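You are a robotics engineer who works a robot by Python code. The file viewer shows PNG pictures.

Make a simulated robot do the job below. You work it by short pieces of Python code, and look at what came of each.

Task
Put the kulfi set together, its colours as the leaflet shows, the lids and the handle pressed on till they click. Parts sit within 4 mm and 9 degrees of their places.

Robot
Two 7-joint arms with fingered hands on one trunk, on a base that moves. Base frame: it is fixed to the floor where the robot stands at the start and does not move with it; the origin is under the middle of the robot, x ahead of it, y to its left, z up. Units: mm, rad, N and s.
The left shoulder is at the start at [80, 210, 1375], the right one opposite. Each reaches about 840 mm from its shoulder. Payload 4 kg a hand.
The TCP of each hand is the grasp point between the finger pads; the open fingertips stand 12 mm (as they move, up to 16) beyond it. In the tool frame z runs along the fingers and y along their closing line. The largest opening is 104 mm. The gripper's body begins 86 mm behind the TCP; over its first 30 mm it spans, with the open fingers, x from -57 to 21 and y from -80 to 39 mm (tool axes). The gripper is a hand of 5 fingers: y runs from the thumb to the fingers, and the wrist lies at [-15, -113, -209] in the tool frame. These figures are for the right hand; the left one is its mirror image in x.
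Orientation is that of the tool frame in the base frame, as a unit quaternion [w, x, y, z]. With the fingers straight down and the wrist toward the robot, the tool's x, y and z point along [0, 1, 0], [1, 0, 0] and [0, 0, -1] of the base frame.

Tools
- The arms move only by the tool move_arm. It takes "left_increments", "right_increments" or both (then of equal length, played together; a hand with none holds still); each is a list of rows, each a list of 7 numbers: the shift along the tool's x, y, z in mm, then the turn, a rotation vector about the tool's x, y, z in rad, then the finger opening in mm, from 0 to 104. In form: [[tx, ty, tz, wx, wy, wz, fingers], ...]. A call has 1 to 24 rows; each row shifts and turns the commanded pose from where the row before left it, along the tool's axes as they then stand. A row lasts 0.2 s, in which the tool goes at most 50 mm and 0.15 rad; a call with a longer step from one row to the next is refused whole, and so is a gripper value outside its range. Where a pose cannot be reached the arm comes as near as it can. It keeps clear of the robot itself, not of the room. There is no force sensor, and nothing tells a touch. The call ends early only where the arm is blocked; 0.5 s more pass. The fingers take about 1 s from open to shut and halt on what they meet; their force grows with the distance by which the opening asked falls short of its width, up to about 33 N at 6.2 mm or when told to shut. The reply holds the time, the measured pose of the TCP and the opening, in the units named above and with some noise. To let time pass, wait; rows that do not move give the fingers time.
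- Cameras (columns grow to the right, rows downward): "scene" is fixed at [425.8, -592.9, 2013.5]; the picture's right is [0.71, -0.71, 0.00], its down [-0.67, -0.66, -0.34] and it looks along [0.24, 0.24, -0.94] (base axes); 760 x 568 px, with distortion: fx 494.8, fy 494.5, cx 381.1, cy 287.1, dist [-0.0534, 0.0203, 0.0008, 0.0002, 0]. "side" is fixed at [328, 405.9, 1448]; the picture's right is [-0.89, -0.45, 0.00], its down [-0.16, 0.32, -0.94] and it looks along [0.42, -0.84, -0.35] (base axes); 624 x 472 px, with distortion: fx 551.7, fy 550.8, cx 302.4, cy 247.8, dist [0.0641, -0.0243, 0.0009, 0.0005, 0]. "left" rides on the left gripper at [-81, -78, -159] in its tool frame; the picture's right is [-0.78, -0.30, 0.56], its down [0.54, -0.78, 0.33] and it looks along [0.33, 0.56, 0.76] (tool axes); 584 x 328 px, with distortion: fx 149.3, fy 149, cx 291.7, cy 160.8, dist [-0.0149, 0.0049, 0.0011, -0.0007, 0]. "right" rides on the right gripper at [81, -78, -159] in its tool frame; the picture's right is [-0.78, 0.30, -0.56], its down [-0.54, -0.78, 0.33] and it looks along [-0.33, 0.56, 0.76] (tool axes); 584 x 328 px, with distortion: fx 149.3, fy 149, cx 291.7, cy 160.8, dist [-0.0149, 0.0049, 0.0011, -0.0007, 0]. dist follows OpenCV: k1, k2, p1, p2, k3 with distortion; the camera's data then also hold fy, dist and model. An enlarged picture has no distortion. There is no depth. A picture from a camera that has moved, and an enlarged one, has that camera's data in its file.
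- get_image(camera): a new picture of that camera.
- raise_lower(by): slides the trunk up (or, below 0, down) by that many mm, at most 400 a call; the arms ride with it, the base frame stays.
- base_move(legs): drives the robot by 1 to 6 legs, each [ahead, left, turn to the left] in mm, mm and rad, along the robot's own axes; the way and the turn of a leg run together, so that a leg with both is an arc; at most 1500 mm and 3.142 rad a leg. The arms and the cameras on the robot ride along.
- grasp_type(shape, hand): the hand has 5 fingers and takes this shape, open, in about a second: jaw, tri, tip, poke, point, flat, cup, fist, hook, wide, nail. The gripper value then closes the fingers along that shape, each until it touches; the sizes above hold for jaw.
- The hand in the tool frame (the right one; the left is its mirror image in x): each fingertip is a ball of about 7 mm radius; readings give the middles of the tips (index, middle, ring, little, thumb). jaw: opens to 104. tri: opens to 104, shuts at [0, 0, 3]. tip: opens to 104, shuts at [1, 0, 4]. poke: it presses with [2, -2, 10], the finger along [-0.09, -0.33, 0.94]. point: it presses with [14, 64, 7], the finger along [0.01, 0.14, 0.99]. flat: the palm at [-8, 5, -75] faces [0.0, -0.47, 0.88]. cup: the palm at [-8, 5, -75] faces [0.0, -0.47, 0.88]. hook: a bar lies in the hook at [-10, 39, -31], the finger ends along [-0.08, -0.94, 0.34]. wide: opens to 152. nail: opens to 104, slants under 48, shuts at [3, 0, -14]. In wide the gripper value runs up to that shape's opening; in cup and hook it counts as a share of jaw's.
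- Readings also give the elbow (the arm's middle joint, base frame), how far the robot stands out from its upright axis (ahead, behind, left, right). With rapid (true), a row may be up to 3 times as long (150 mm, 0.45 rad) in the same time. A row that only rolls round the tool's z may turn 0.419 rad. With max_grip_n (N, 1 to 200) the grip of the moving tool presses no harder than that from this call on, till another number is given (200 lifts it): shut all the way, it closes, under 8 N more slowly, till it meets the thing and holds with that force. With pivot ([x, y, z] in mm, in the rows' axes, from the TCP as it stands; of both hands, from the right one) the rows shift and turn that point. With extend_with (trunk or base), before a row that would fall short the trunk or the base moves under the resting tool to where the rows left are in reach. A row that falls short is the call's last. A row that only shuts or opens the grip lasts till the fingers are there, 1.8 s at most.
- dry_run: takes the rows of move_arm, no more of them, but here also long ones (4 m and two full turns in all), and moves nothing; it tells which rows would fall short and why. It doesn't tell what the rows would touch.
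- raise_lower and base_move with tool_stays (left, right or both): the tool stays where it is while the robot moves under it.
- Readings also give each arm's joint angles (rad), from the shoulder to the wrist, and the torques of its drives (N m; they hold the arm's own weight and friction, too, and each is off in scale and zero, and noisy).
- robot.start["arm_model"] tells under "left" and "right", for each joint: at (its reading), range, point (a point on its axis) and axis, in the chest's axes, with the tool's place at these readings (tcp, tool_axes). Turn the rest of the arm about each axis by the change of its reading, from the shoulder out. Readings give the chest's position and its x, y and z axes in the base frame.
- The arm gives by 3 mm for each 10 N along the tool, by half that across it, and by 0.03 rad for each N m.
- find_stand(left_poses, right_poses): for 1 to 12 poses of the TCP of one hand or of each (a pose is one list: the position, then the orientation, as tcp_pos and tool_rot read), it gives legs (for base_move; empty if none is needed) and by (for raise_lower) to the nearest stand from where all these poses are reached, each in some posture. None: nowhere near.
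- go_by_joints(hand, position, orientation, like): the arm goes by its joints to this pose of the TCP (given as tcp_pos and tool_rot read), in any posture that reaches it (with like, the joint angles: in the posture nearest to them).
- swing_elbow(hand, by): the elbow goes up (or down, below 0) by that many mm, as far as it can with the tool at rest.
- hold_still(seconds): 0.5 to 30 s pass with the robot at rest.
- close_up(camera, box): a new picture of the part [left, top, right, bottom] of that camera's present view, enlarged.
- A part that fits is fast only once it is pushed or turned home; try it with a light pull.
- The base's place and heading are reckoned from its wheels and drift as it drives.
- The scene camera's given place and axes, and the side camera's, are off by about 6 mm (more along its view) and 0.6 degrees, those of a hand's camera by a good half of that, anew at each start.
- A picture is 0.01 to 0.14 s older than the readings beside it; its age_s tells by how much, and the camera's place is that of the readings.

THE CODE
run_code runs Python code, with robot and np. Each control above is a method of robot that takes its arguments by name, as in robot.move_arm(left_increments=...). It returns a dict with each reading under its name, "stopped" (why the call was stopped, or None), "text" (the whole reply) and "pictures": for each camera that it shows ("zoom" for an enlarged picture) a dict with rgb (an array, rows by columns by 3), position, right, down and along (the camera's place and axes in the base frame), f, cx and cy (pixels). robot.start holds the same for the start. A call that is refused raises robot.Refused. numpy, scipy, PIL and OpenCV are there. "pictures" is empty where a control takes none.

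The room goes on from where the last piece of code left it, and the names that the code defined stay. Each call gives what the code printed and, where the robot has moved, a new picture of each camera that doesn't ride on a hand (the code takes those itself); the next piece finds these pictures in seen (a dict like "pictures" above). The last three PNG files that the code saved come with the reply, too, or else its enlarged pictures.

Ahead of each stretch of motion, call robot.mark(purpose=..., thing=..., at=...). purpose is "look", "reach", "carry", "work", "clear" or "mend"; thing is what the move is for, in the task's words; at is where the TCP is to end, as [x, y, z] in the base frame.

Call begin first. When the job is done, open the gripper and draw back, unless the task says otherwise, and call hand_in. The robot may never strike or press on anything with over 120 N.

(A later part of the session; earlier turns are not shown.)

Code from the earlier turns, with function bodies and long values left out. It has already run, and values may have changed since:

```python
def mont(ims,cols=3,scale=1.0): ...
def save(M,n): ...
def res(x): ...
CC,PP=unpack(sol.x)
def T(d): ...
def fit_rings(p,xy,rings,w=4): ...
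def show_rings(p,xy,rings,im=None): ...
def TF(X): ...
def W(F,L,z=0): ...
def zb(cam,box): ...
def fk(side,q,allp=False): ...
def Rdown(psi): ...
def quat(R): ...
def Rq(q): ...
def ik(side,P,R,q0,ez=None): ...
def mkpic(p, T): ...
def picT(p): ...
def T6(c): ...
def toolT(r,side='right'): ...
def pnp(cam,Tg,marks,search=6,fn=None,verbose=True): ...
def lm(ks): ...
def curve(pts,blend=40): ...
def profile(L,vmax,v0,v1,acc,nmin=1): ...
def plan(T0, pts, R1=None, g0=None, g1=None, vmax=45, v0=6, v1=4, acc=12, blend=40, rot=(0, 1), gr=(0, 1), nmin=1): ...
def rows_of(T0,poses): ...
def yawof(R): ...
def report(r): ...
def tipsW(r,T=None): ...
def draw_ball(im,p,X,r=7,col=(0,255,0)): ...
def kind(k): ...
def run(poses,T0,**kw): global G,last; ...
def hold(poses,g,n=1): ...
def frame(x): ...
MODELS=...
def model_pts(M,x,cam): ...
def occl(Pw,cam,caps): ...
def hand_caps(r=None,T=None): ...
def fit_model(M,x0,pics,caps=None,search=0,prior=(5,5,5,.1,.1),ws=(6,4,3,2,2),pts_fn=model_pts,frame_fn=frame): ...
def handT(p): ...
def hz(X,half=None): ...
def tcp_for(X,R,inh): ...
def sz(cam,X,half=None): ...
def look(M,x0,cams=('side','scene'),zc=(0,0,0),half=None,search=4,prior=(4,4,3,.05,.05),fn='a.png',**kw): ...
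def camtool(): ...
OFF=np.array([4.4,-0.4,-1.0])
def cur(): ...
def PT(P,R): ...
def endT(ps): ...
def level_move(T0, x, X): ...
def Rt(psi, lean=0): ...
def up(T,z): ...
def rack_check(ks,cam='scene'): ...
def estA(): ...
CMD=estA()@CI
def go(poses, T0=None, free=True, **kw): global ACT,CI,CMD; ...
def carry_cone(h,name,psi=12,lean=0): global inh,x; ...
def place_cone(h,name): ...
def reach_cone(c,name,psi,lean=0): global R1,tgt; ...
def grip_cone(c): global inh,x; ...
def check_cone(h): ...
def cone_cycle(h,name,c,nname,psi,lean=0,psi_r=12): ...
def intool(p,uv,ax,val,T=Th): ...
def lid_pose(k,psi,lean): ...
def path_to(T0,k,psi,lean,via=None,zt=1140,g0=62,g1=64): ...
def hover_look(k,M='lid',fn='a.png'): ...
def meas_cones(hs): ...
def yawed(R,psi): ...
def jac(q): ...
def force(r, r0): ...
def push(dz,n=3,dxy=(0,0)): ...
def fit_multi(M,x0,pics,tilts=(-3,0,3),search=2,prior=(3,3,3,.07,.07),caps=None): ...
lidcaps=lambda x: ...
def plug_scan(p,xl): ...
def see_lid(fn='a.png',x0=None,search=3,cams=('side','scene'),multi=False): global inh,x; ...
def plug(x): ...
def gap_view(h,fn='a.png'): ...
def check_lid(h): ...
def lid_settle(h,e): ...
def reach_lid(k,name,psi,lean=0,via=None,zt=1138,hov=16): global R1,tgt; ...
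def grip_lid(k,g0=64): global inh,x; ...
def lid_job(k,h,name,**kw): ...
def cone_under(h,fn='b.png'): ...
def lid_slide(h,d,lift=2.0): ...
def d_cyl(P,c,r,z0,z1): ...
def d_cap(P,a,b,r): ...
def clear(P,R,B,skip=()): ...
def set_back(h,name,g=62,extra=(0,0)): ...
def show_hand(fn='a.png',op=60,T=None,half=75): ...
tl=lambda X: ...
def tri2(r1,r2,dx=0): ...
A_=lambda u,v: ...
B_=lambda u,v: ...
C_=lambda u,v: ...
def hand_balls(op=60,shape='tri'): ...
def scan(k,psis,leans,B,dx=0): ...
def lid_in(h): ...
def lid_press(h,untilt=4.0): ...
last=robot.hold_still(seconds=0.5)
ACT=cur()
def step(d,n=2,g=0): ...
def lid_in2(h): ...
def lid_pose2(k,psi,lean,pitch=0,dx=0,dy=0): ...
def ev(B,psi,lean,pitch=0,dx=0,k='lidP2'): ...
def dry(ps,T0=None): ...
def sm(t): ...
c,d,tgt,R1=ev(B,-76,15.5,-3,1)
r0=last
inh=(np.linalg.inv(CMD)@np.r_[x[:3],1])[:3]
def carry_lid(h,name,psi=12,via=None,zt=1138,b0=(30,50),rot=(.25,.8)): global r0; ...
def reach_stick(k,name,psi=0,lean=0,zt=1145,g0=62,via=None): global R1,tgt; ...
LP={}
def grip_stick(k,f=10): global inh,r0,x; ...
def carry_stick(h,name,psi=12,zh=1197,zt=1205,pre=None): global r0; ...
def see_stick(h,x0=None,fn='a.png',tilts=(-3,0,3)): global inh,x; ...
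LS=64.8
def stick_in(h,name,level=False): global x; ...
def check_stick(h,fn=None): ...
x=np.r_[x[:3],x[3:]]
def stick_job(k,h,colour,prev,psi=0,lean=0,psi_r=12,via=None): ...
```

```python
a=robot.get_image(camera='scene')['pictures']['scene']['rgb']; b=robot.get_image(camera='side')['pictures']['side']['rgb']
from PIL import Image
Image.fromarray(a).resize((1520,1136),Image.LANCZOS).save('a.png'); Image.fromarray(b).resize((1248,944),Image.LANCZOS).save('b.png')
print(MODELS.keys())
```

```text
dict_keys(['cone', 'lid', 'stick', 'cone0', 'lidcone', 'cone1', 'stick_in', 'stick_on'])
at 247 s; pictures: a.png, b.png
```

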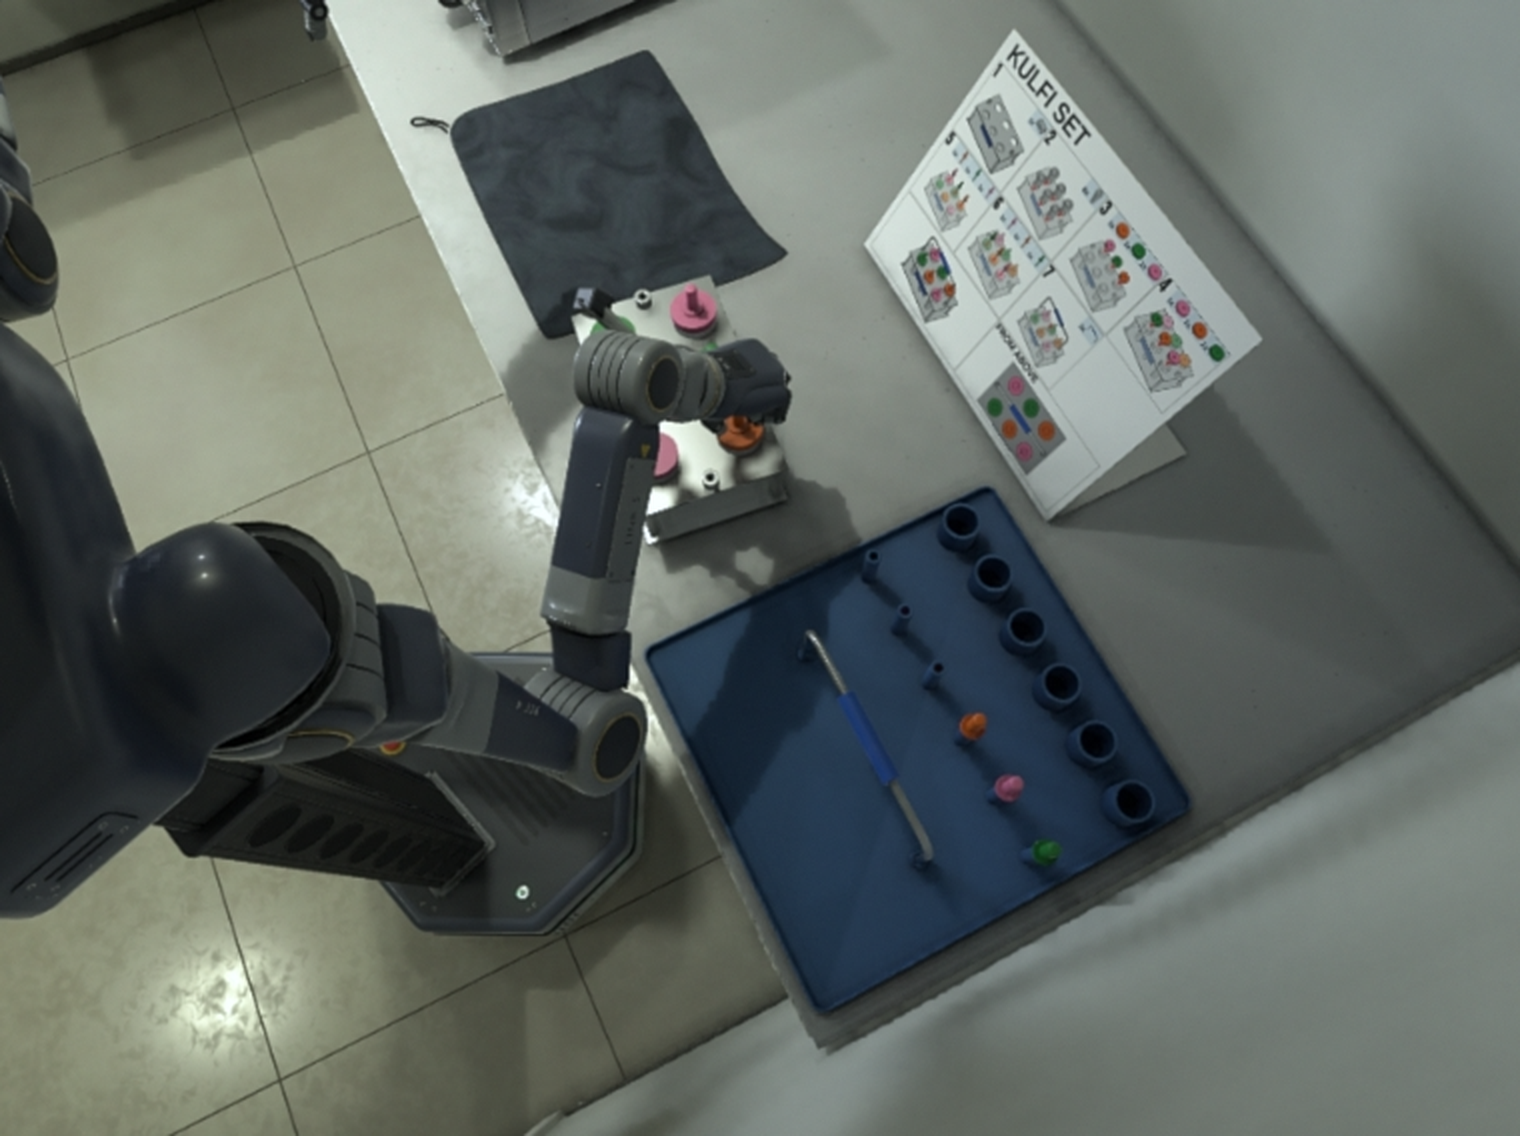

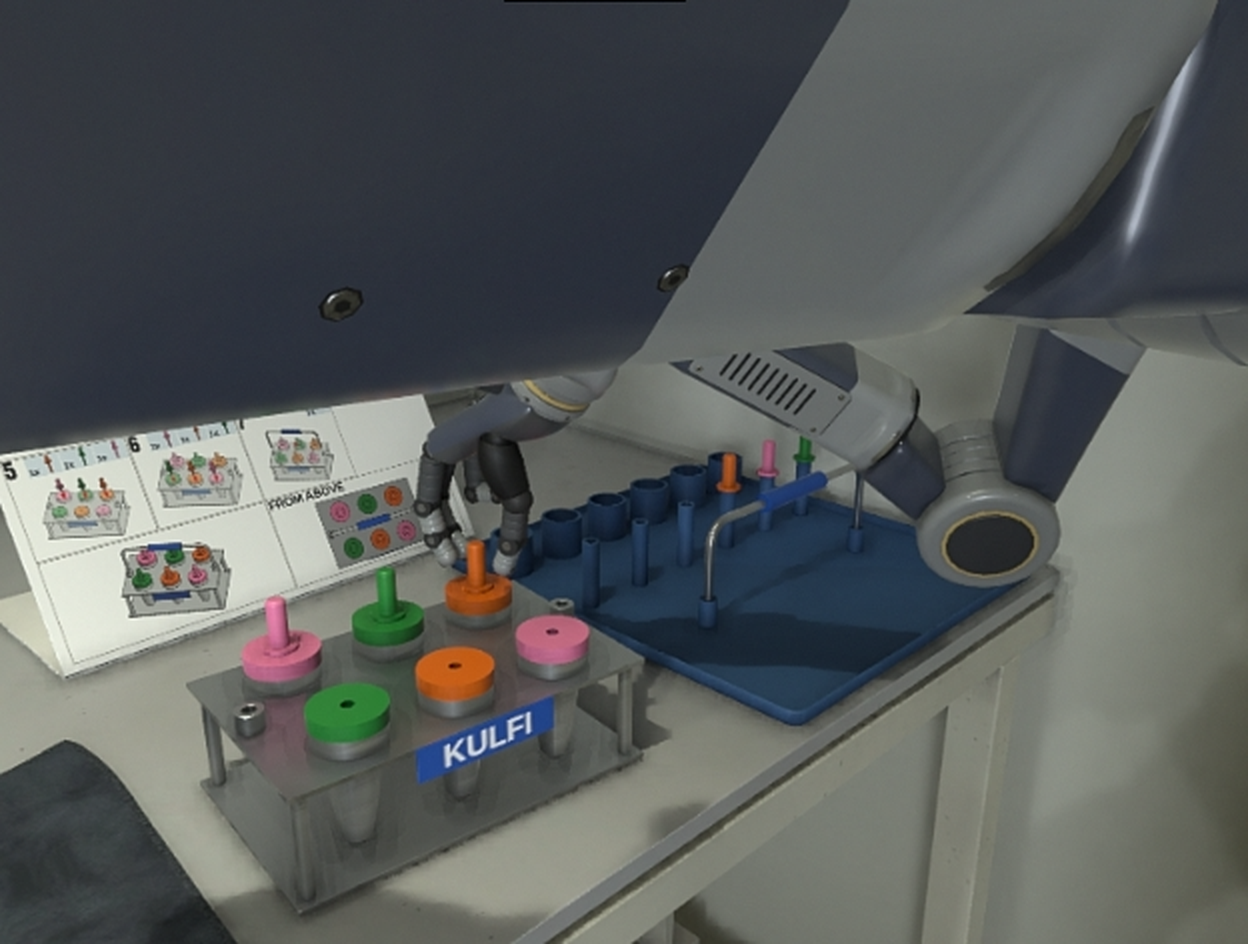

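```python
R_=Rt(-10,6); t_=PP['sG2']+[0,0,-13]-R_@np.array([0,2.0,7.0])
print(clear(t_,R_,hand_balls(34),skip=('sG2','sG1','sP1','sO1')), clear(t_+[0,0,60],R_,hand_balls(34),skip=('sG2','sG1','sP1','sO1')))
print('expected inh',np.array([.7,1.3,6.1])+R_.T@np.array([0,0,-19.]))
reach_stick('sG2','a green stick',-10,6,zt=1165,g0=30)
check_stick('hBR'); print(check_lid('hFL'))
print(last['right_joint angles'],last['right_elbow'],last['stopped'])
```

```text
(21.5, 'wall') (21.5, 'wall')
expected inh [ 2.69  1.3  25.  ]
18 every row is in reach
t 251.2 stop None tcpW [ 652.9 -723.6 1105.8] tray [ 843.66 -487.94 1105.8 ] yaw -9.7 zax [-0.053, -0.086, -0.995] w 32.5 elbow [ 483. -334. 1205.] chest 1443.6
   q [1.319, 0.716, -0.494, 1.255, 0.464, -1.255, -0.374] tq [-0.32, 15.38, 2.34, 5.67, -0.09, 0.56, 0.13]
   tips [[9.3, 23.7, 3.7], [-8.7, 24.1, 3.6], [-25.5, -7.5, -55.6], [-37.2, -8.1, -62.1], [0.4, -23.1, 2.7]]
   actual-cmd [-0.31 -0.42  0.21] [0.23 0.1  0.24] act [ 652.23 -723.41 1107.17]
hover err [-0.31 -0.42  0.21]
stick on hBR [0.34 0.85 2.75] [0.07 1.02] [0.5, 0.84]
lid on hFL [ 730.17  -43.56 1091.96] [0.13 0.53] [0.78, 0.78] off the hole [-0.5  -1.11]
[ 730.17  -43.56 1091.96    0.      0.01]
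[1.319, 0.716, -0.494, 1.255, 0.464, -1.255, -0.374] [353.0, -465.7, 1206.1] None
at 251 s; pictures: scene, side, 890_zoom.png, 892_zoom.png, 893_zoom.png
```

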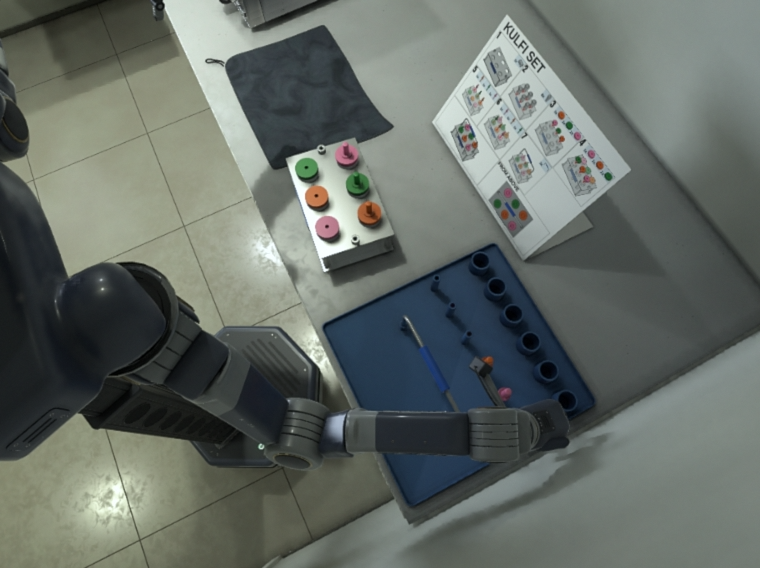

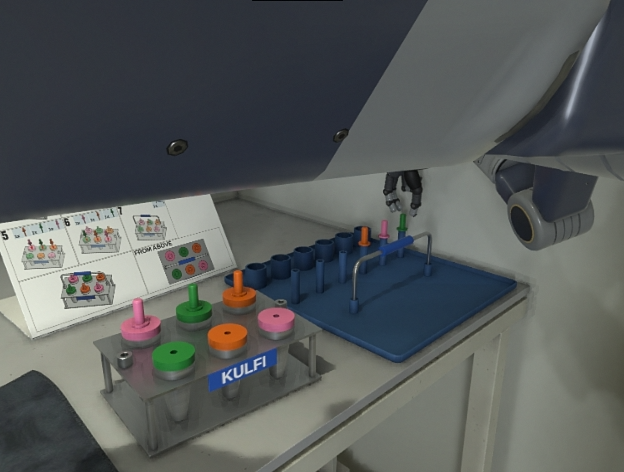

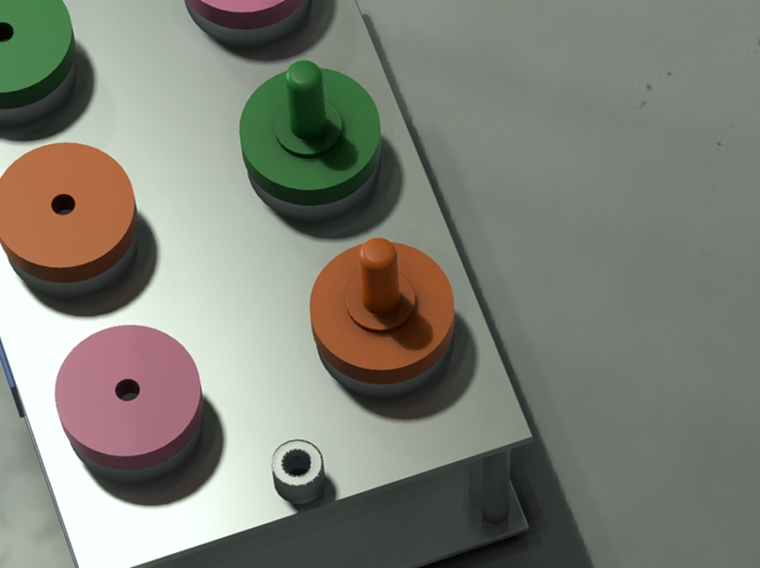

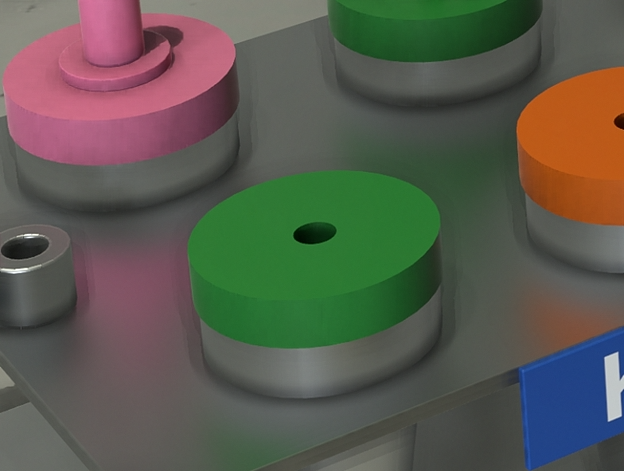

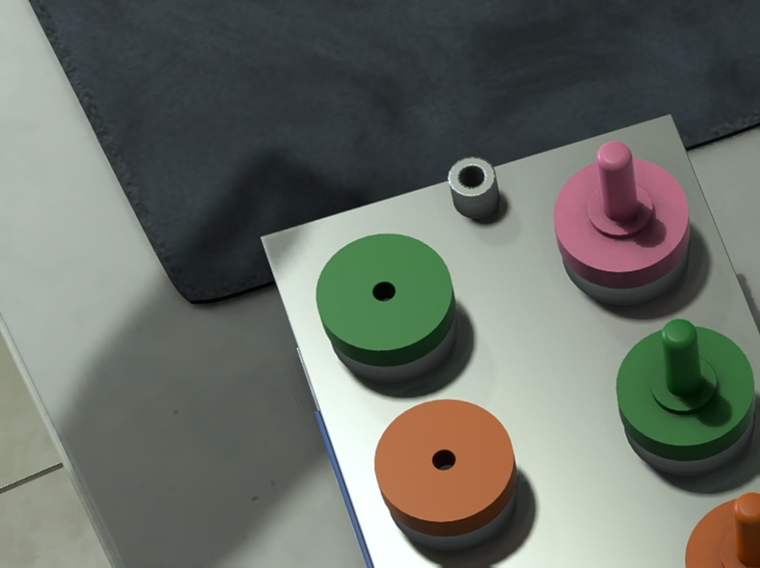

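```python
LP['hFL']=np.array([730.17,-43.56,1091.96])
grip_stick('sG2'); print(last['right_width']); assert 1.5<last['right_width']<9
inh[:]=[2.7,1.3,25.0]
carry_stick('hFL','the green stick',10,zh=1191,zt=1204); e=see_stick('hFL')
```

```text
t 254.0 stop None tcpW [ 653.9 -723.2 1083.3] tray [ 844.49 -487.25 1083.3 ] yaw -9.6 zax [-0.05, -0.087, -0.995] w 3.4 elbow [ 481. -325. 1198.] chest 1443.6
   q [1.319, 0.679, -0.494, 1.229, 0.456, -1.201, -0.396] tq [0.52, 14.69, 2.42, 5.66, -0.04, 0.49, 0.01]
   tips [[8.3, 9.8, 5.3], [-9.2, 7.0, 4.5], [-24.6, -8.1, -62.2], [-35.7, -7.1, -68.7], [0.0, -10.7, 2.6]]
   actual-cmd [ 0.93 -0.5  -0.37] [0.28 0.04 0.33] act [ 653.6  -723.36 1084.51]
[-0.79  1.51  0.24] [-0.2   1.61] [0.48, 0.29]
collar in hand [ 2.64  0.12 25.29]
3.4
23 every row is in reach
t 259.4 stop None tcpW [ 728.8  -42.2 1190.4] tray [ 706.49  183.8  1190.4 ] yaw 9.9 zax [-0.017, -0.099, -0.995] w 3.2 elbow [ 600.  -86. 1243.] chest 1443.1
   q [-0.15, 0.88, -0.878, 1.573, 0.044, -1.939, 1.031] tq [0.37, 13.75, 2.87, 4.16, -0.95, 0.21, 0.05]
   tips [[9.2, 10.5, 4.1], [-7.7, 6.3, 2.4], [-25.0, -3.5, -66.2], [-36.9, -6.0, -71.3], [0.3, -9.1, 3.4]]
   actual-cmd [ 1.62 -0.08  0.14] [ 0.1   0.01 -0.06] act [ 730.51  -43.55 1191.14]
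collar [ 731.68  -42.81 1166.49] tilt [-3.54  1.77] [0.78, 0.7] tip-hole [-0.48 -3.24  9.88] inh [ 3.54  1.97 24.37]
at 259 s; pictures: scene, side, b.png, a.png
```

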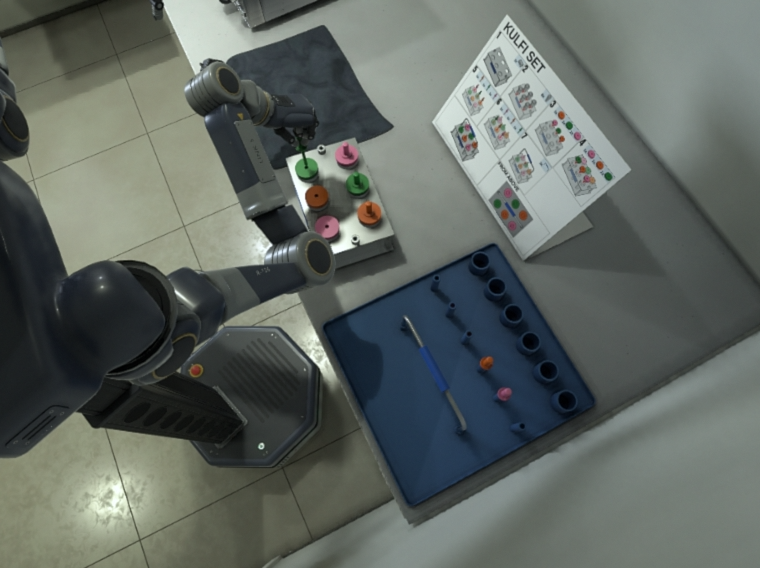

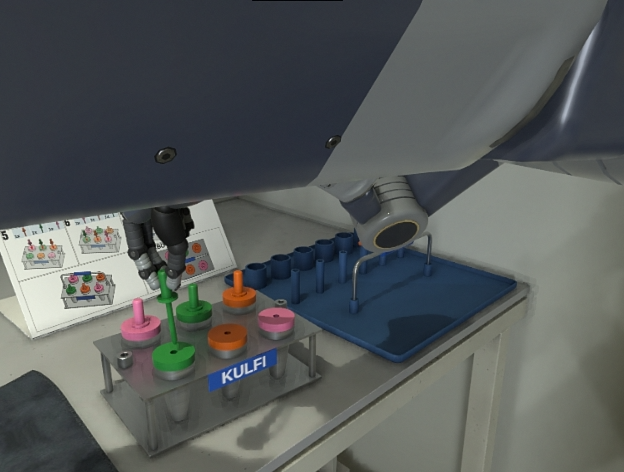

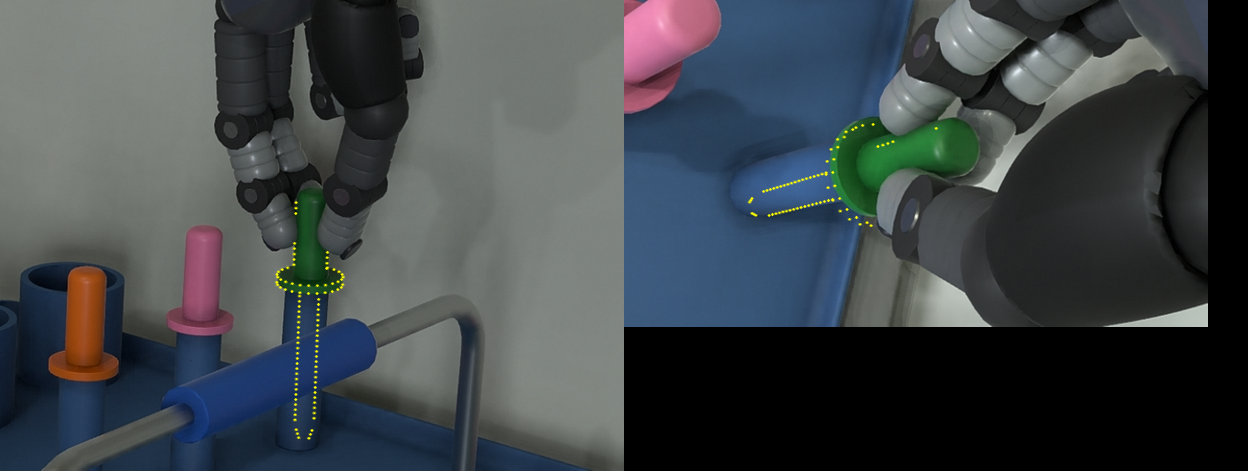

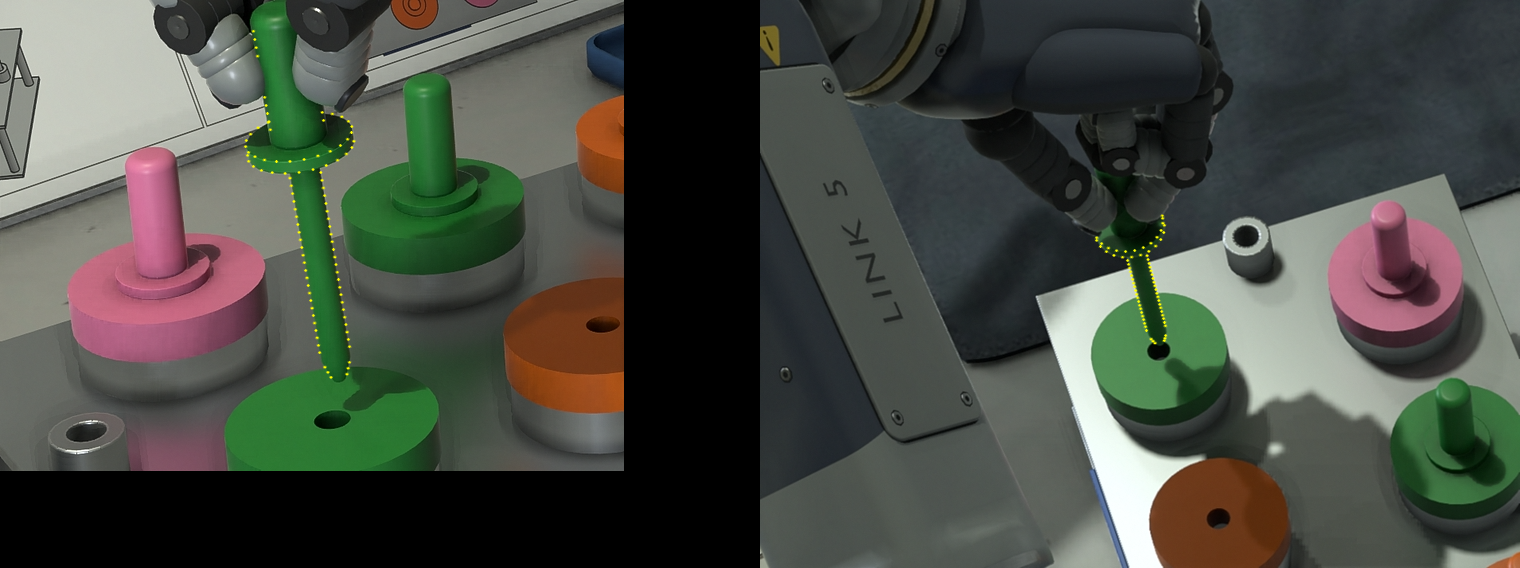

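```python
T1=level_move(CMD,x,LP['hFL']+[0,0,LS+5])
ps=plan(CMD,[T1[:3,3]],T1[:3,:3],0,0,vmax=4,v0=2,v1=1.5,acc=2); print(len(ps))
assert dry(ps+[(T1[:3,3]-[0,0,68],T1[:3,:3],0)])
go(ps); r0=last
e=see_stick('hFL')
if np.linalg.norm(e[:2])<3.5 and e[2]>2 and np.linalg.norm(x[3:])<np.radians(3): ok=stick_in('hFL','the green stick'); print(ok)
```

```text
3
4 every row is in reach
t 260.5 stop None tcpW [ 727.5  -45.6 1185.5] tray [ 706.3   180.17 1185.5 ] yaw 9.8 zax [0.015, -0.045, -0.999] w 3.4 elbow [ 594.  -99. 1228.] chest 1443.1
   q [-0.108, 0.82, -0.89, 1.641, 0.014, -1.892, 1.051] tq [0.22, 13.25, 3.05, 4.26, -0.9, 0.26, 0.06]
   tips [[7.7, 10.0, 3.3], [-8.7, 6.8, 3.5], [-25.0, -3.5, -66.2], [-36.9, -6.0, -71.3], [0.3, -9.1, 3.4]]
   actual-cmd [-0.4   0.62 -0.56] [-0.2  -0.09  0.03] act [ 726.94  -45.17 1185.64]
collar [ 729.86  -45.39 1161.12] tilt [-0.28  0.1 ] [0.74, 0.8] tip-hole [-0.43 -2.15  4.36] inh [ 1.59  2.07 24.81]
t 261.5 stop None tcpW [ 727.1  -42.8 1169.4] tray [ 705.06  182.71 1169.4 ] yaw 9.8 zax [0.015, -0.045, -0.999] w 3.4 elbow [ 586. -106. 1224.] chest 1443.1
   q [-0.106, 0.787, -0.904, 1.621, -0.007, -1.852, 1.065] tq [0.57, 13.25, 2.56, 4.39, -1.03, 0.31, 0.1]
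   tips [[7.7, 10.0, 3.3], [-8.7, 6.8, 3.5], [-25.0, -3.5, -66.2], [-36.9, -6.0, -71.3], [0.3, -9.1, 3.4]]
   actual-cmd [-0.93  0.98 -0.08] [-0.25 -0.07  0.03] act [ 726.67  -42.57 1169.48]
F [-0.37  0.13  0.13]
collar moved vs plan [-0.3   0.68  0.03] tilt [-0.4   0.48] [0.77, 0.68] axis at lid top [-0.64  0.56]
t 264.0 stop None tcpW [ 727.5  -45.6 1119.4] tray [ 706.3   180.17 1119.4 ] yaw 9.8 zax [0.015, -0.045, -0.999] w 30.3 elbow [ 570. -123. 1205.] chest 1443.1
   q [-0.059, 0.686, -0.972, 1.576, -0.063, -1.723, 1.101] tq [0.23, 12.53, 2.77, 4.84, -0.96, 0.2, 0.04]
   tips [[7.6, 21.7, 4.5], [-8.0, 21.8, 3.1], [-25.2, -6.5, -57.4], [-36.0, -8.6, -62.6], [-0.3, -22.6, 2.9]]
   actual-cmd [-0.43 -1.   -0.21] [-0.09 -0.17 -0.01] act [ 727.37  -45.49 1120.52]
F [ 1.14  0.26 -0.33]
True
at 264 s; pictures: scene, side, a.png, b.png
```

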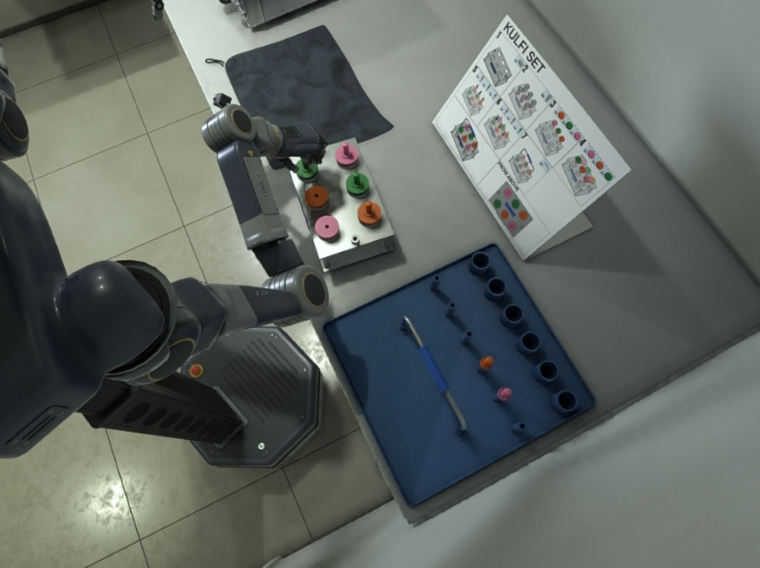

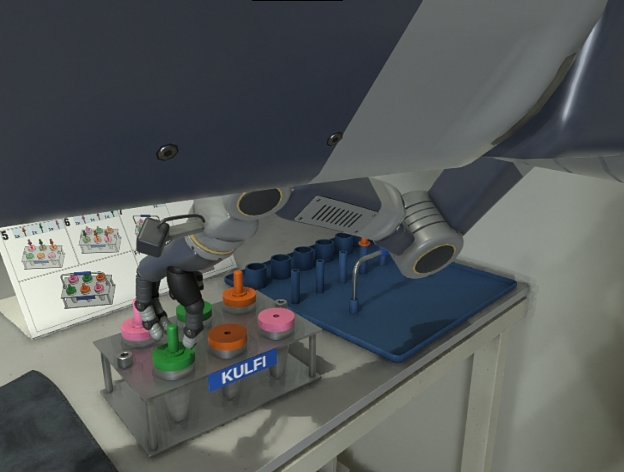

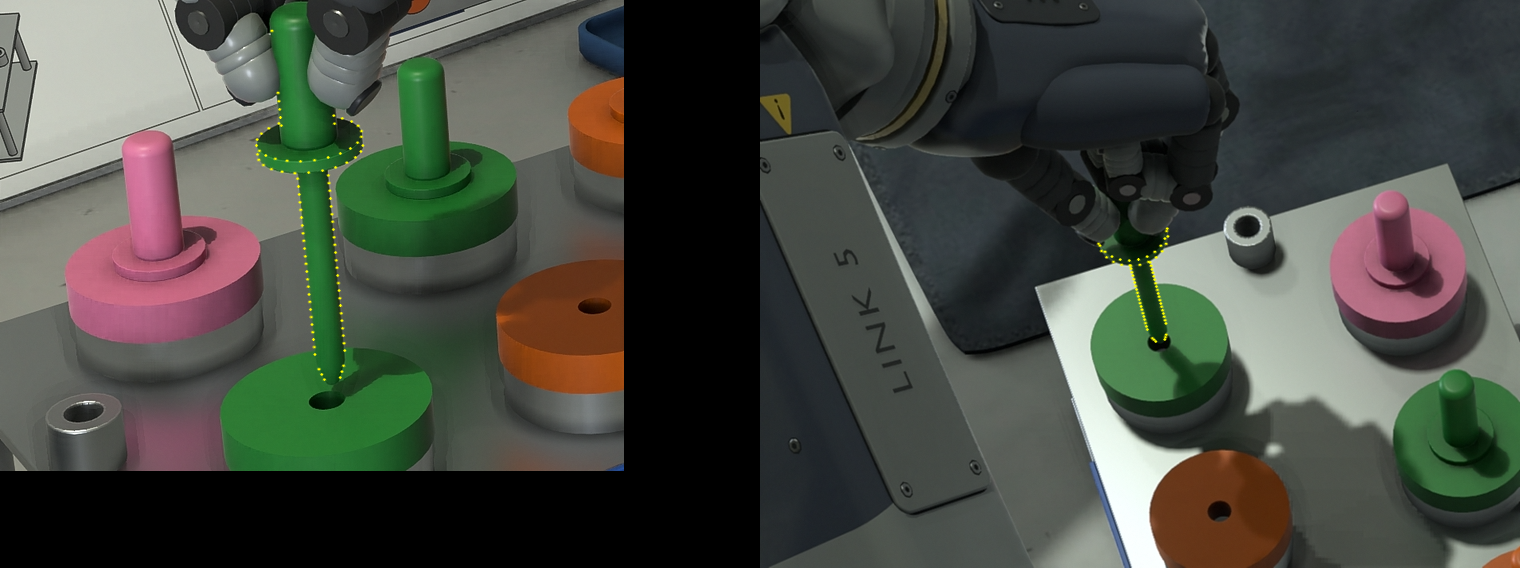

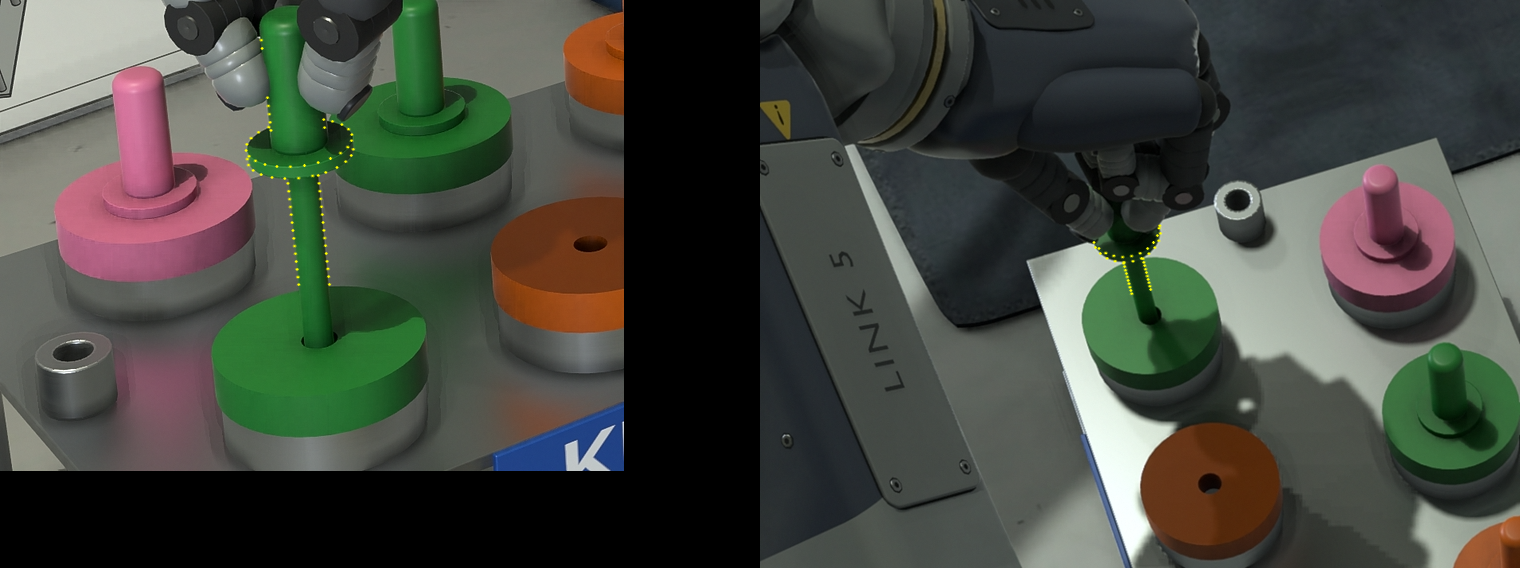

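```python
ok=stick_job('sO2','hFM','orange','hFL',psi_r=12); print(ok)
```

```text
19 every row is in reach
t 268.7 stop None tcpW [ 691.8 -597.2 1107.9] tray [ 841.84 -355.71 1107.9 ] yaw 0.2 zax [-0.003, -0.002, -1.0] w 33.7 elbow [ 471. -299. 1180.] chest 1442.8
   q [1.267, 0.564, -0.585, 1.524, 0.517, -1.368, -0.286] tq [0.01, 12.78, 2.39, 5.49, -0.01, 0.55, 0.08]
   tips [[8.9, 23.7, 4.0], [-8.2, 24.6, 3.5], [-25.2, -7.8, -55.3], [-37.0, -7.5, -62.0], [0.1, -24.9, 3.5]]
   actual-cmd [0.35 0.86 0.33] [ 0.05 -0.01  0.29] act [ 693.01 -597.39 1107.33]
hover err [0.35 0.86 0.33]
stick on hFL [-0.25 -0.83  2.88] [-0.96 -0.3 ] [0.71, 0.71]
lid on hFM [ 698.58 -111.33 1092.05] [0.11 0.5 ] [0.83, 0.79] off the hole [-0.1  -0.01]
t 271.7 stop None tcpW [ 691.7 -597.5 1084.3] tray [ 841.83 -356.02 1084.3 ] yaw -0.2 zax [-0.004, 0.002, -1.0] w 3.8 elbow [ 465. -292. 1172.] chest 1442.8
   q [1.271, 0.518, -0.588, 1.494, 0.496, -1.307, -0.312] tq [0.34, 12.23, 2.24, 5.6, -0.09, 0.39, 0.01]
   tips [[9.8, 6.6, 3.6], [-8.4, 9.5, 3.9], [-24.2, -6.1, -64.5], [-35.7, -6.9, -68.5], [0.0, -11.4, 3.0]]
   actual-cmd [-1.75  1.6   0.93] [ 0.06  0.09 -0.28] act [ 690.84 -596.94 1085.82]
[-1.77  0.65  0.18] [-0.47  1.24] [0.38, 0.44]
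collar in hand [ 0.21  0.69 25.91]
19 every row is in reach
t 276.4 stop None tcpW [ 695.  -111.7 1190.4] tray [ 695.69  107.28 1190.4 ] yaw 11.8 zax [-0.004, 0.004, -1.0] w 4.7 elbow [ 578. -161. 1206.] chest 1443.4
   q [0.157, 0.691, -0.948, 1.932, 0.061, -1.93, 0.934] tq [0.32, 10.28, 2.48, 4.24, -0.87, 0.38, 0.05]
   tips [[8.9, 5.8, 4.4], [-8.6, 10.0, 4.1], [-25.5, -4.0, -64.8], [-36.8, -6.2, -71.5], [0.7, -9.9, 2.1]]
   actual-cmd [-1.33  0.77  1.63] [ 0.28  0.02 -0.11] act [ 695.89 -111.12 1192.63]
collar [ 696.57 -113.56 1166.13] tilt [0.3  0.42] [0.82, 0.76] tip-hole [-2.48 -1.88  9.29] inh [-1.8  -0.07 25.45]
t 277.9 stop None tcpW [ 699.6 -109.7 1167.7] tray [ 699.45  110.6  1167.7 ] yaw 11.8 zax [-0.004, 0.004, -1.0] w 4.7 elbow [ 566. -168. 1196.] chest 1443.3
   q [0.194, 0.646, -0.998, 1.897, 0.033, -1.854, 0.942] tq [0.41, 10.0, 2.23, 4.44, -0.89, 0.33, 0.11]
   tips [[8.9, 5.8, 4.4], [-8.6, 10.0, 4.1], [-25.5, -4.0, -64.8], [-36.8, -6.2, -71.5], [0.7, -9.9, 2.1]]
   actual-cmd [ 0.26 -1.44 -0.96] [ 0.21  0.1  -0.25] act [ 699.49 -111.29 1169.35]
F [ 0.47  0.12 -0.01]
collar moved vs plan [ 1.81 -0.56 -0.65] tilt [0.29 1.61] [0.79, 0.6] axis at lid top [ 0.73 -0.58]
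t 280.4 stop None tcpW [ 697.5 -108.7 1121. ] tray [ 697.14  110.9  1121.  ] yaw 11.8 zax [-0.004, 0.004, -1.0] w 29.4 elbow [ 535. -183. 1174.] chest 1443.3
   q [0.26, 0.508, -1.075, 1.852, -0.07, -1.707, 0.937] tq [0.31, 9.35, 2.36, 4.8, -0.88, 0.33, 0.09]
   tips [[8.7, 22.4, 4.5], [-8.5, 22.1, 3.4], [-25.6, -5.9, -57.3], [-37.0, -7.3, -63.2], [0.6, -22.9, 3.5]]
   actual-cmd [-0.51 -1.3  -0.26] [ 0.05  0.1  -0.16] act [ 696.53 -110.31 1121.89]
F [ 1.39  0.09 -0.49]
True
at 280 s; pictures: scene, side, a.png, b.png
```

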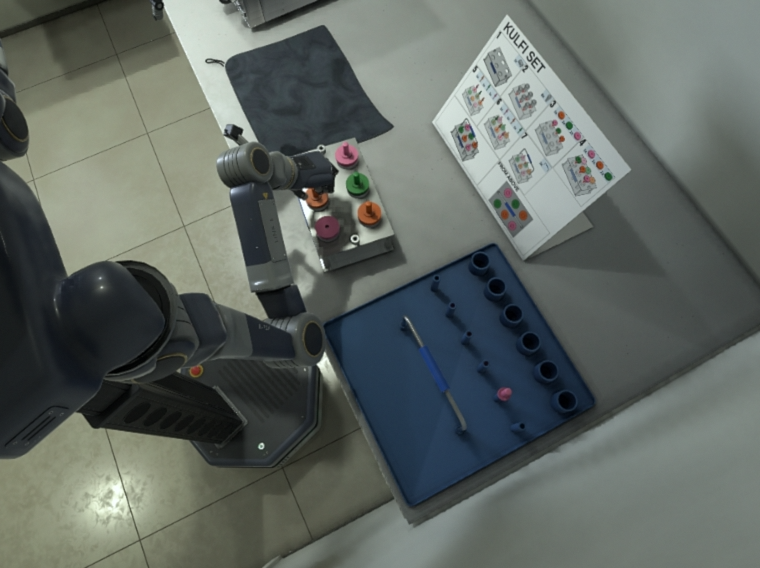

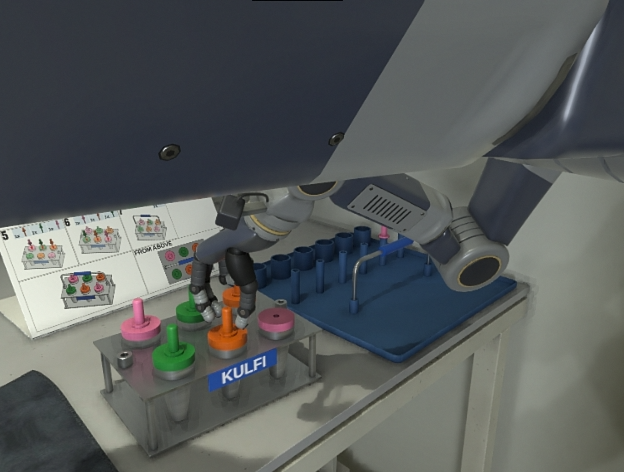

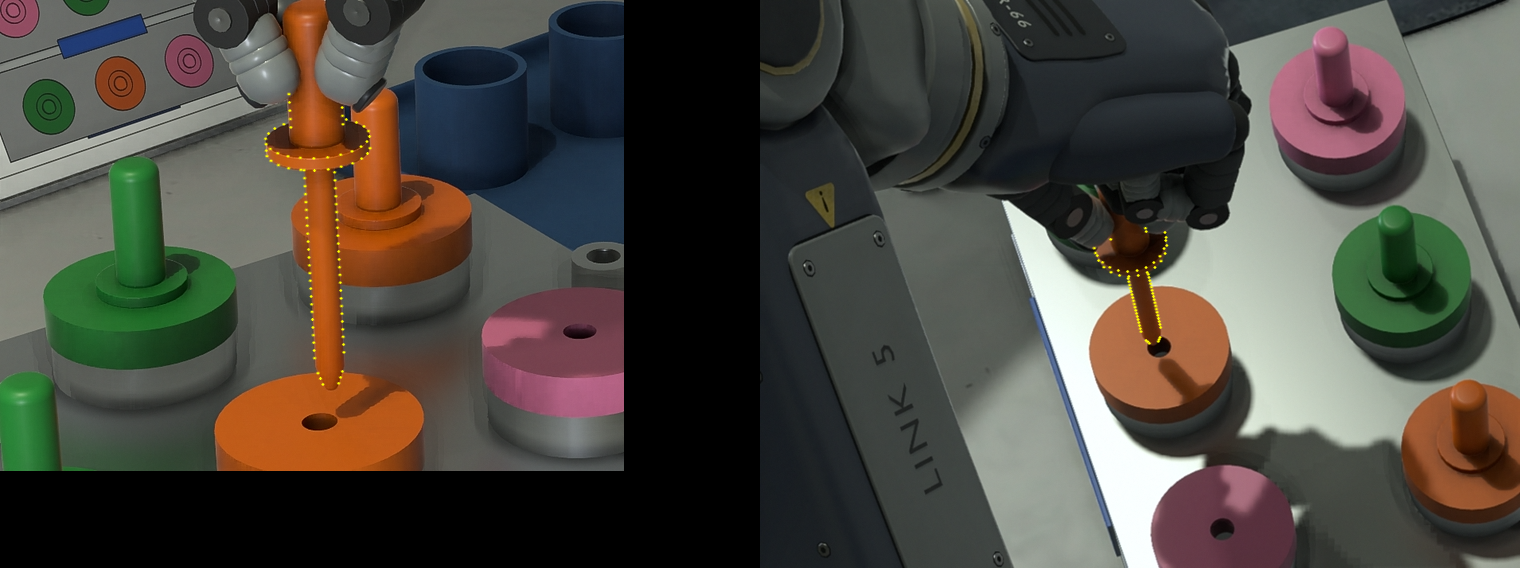

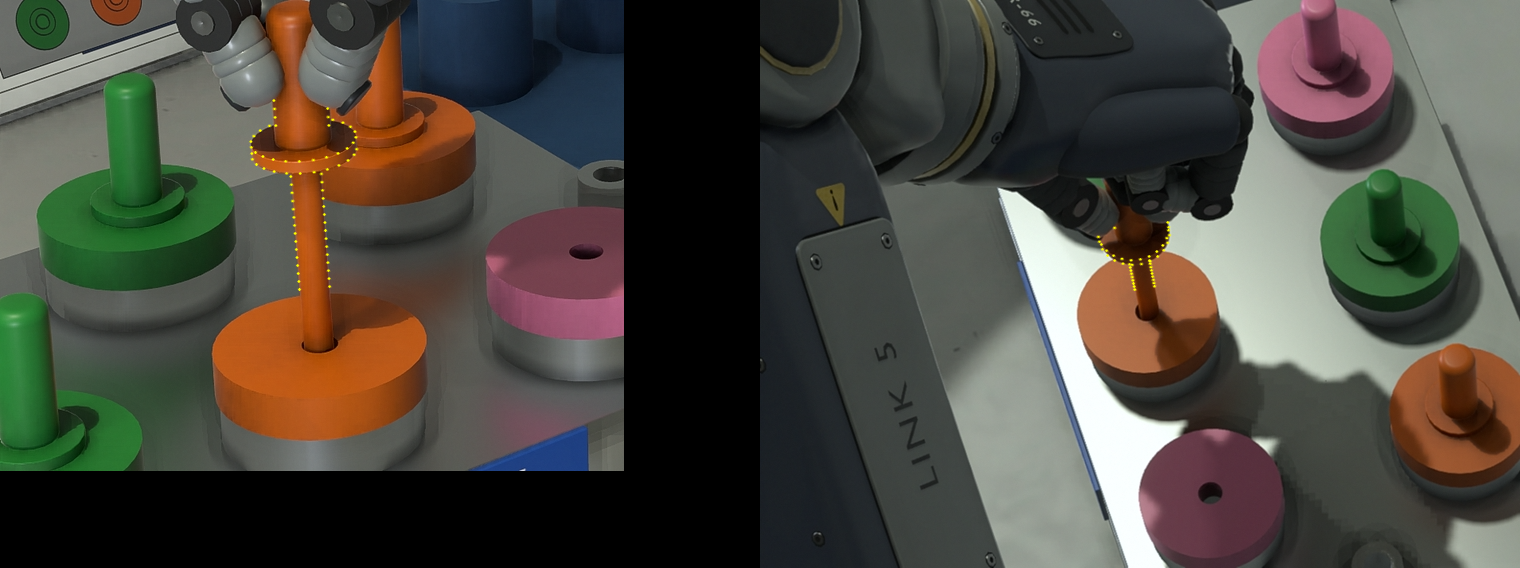

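```python
HP={}
aL,aR=W(745,-206.8,1050),W(745,-442.8,1050); mid=W(745,-325,1070)
HP['scene']=[sz('scene',aL,60),sz('scene',aR,60),sz('scene',mid,60)]
reach_stick('sP2','a pink stick',-5,0,zt=1165,g0=30); check_stick('hFM'); LP['hFR']=check_lid('hFR')[:3]
HP['side']=[sz('side',aL,65),sz('side',aR,65),sz('side',mid,65)]
save(mont([p['rgb'] for p in HP['side']+HP['scene']],3),'a.png')
```

```text
18 every row is in reach
t 284.8 stop None tcpW [ 672.3 -659.8 1104.1] tray [ 842.52 -421.27 1104.1 ] yaw -4.9 zax [0.001, -0.002, -1.0] w 32.4 elbow [ 471. -323. 1191.] chest 1444.3
   q [1.349, 0.646, -0.586, 1.386, 0.564, -1.307, -0.314] tq [-0.11, 13.81, 2.28, 5.59, 0.02, 0.47, 0.09]
   tips [[8.5, 23.9, 4.3], [-8.9, 23.4, 4.8], [-25.1, -7.2, -54.9], [-36.2, -8.5, -62.0], [0.4, -25.4, 3.2]]
   actual-cmd [-0.55  1.51 -2.02] [ 0.05 -0.1  -0.1 ] act [ 671.88 -659.43 1104.98]
hover err [-0.55  1.51 -2.02]
stick on hFM [-0.66 -0.04  3.01] [ 0.92 -0.49] [0.61, 0.64]
lid on hFR [ 665.77 -180.59 1092.01] [0.04 0.5 ] [0.84, 0.74] off the hole [-0.8  -0.24]
at 285 s; pictures: scene, side
```

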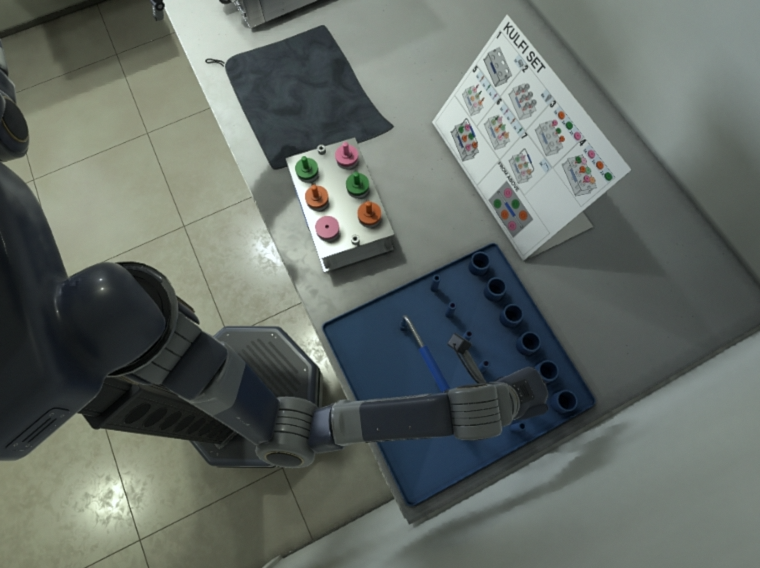

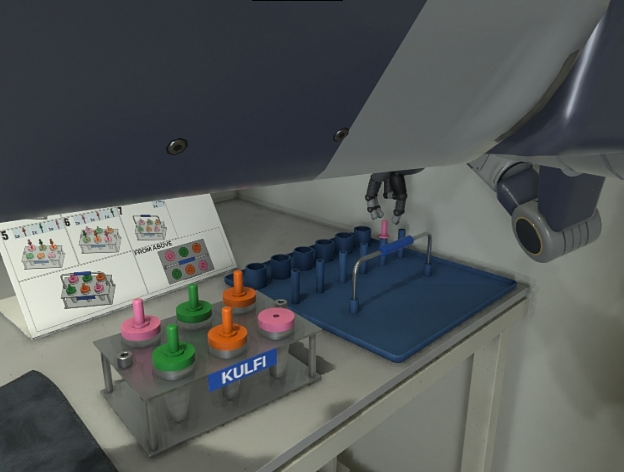

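View a.png

```text
The path a.png is not an absolute path, it should start with `/`. Maybe you meant /a.png?
```

```python
print([p['rgb'].shape for p in HP['side']+HP['scene']])
save(mont([p['rgb'] for p in HP['side']],3),'a.png'); save(mont([p['rgb'] for p in HP['scene']],3),'b.png')
z=robot.close_up(camera='scene',box=[490,135,575,200])['pictures']['zoom']['rgb']; z2=robot.close_up(camera='side',box=[115,200,185,252])['pictures']['zoom']['rgb']
save(mont([z,z2],2),'c.png')
import os; print(os.getcwd())
```

```text
[(471, 624, 3), (471, 624, 3), (471, 624, 3), (568, 760, 3), (568, 760, 3), (568, 760, 3)]
/workdir/runs/start0
at 285 s; pictures: a.png, c.png
```

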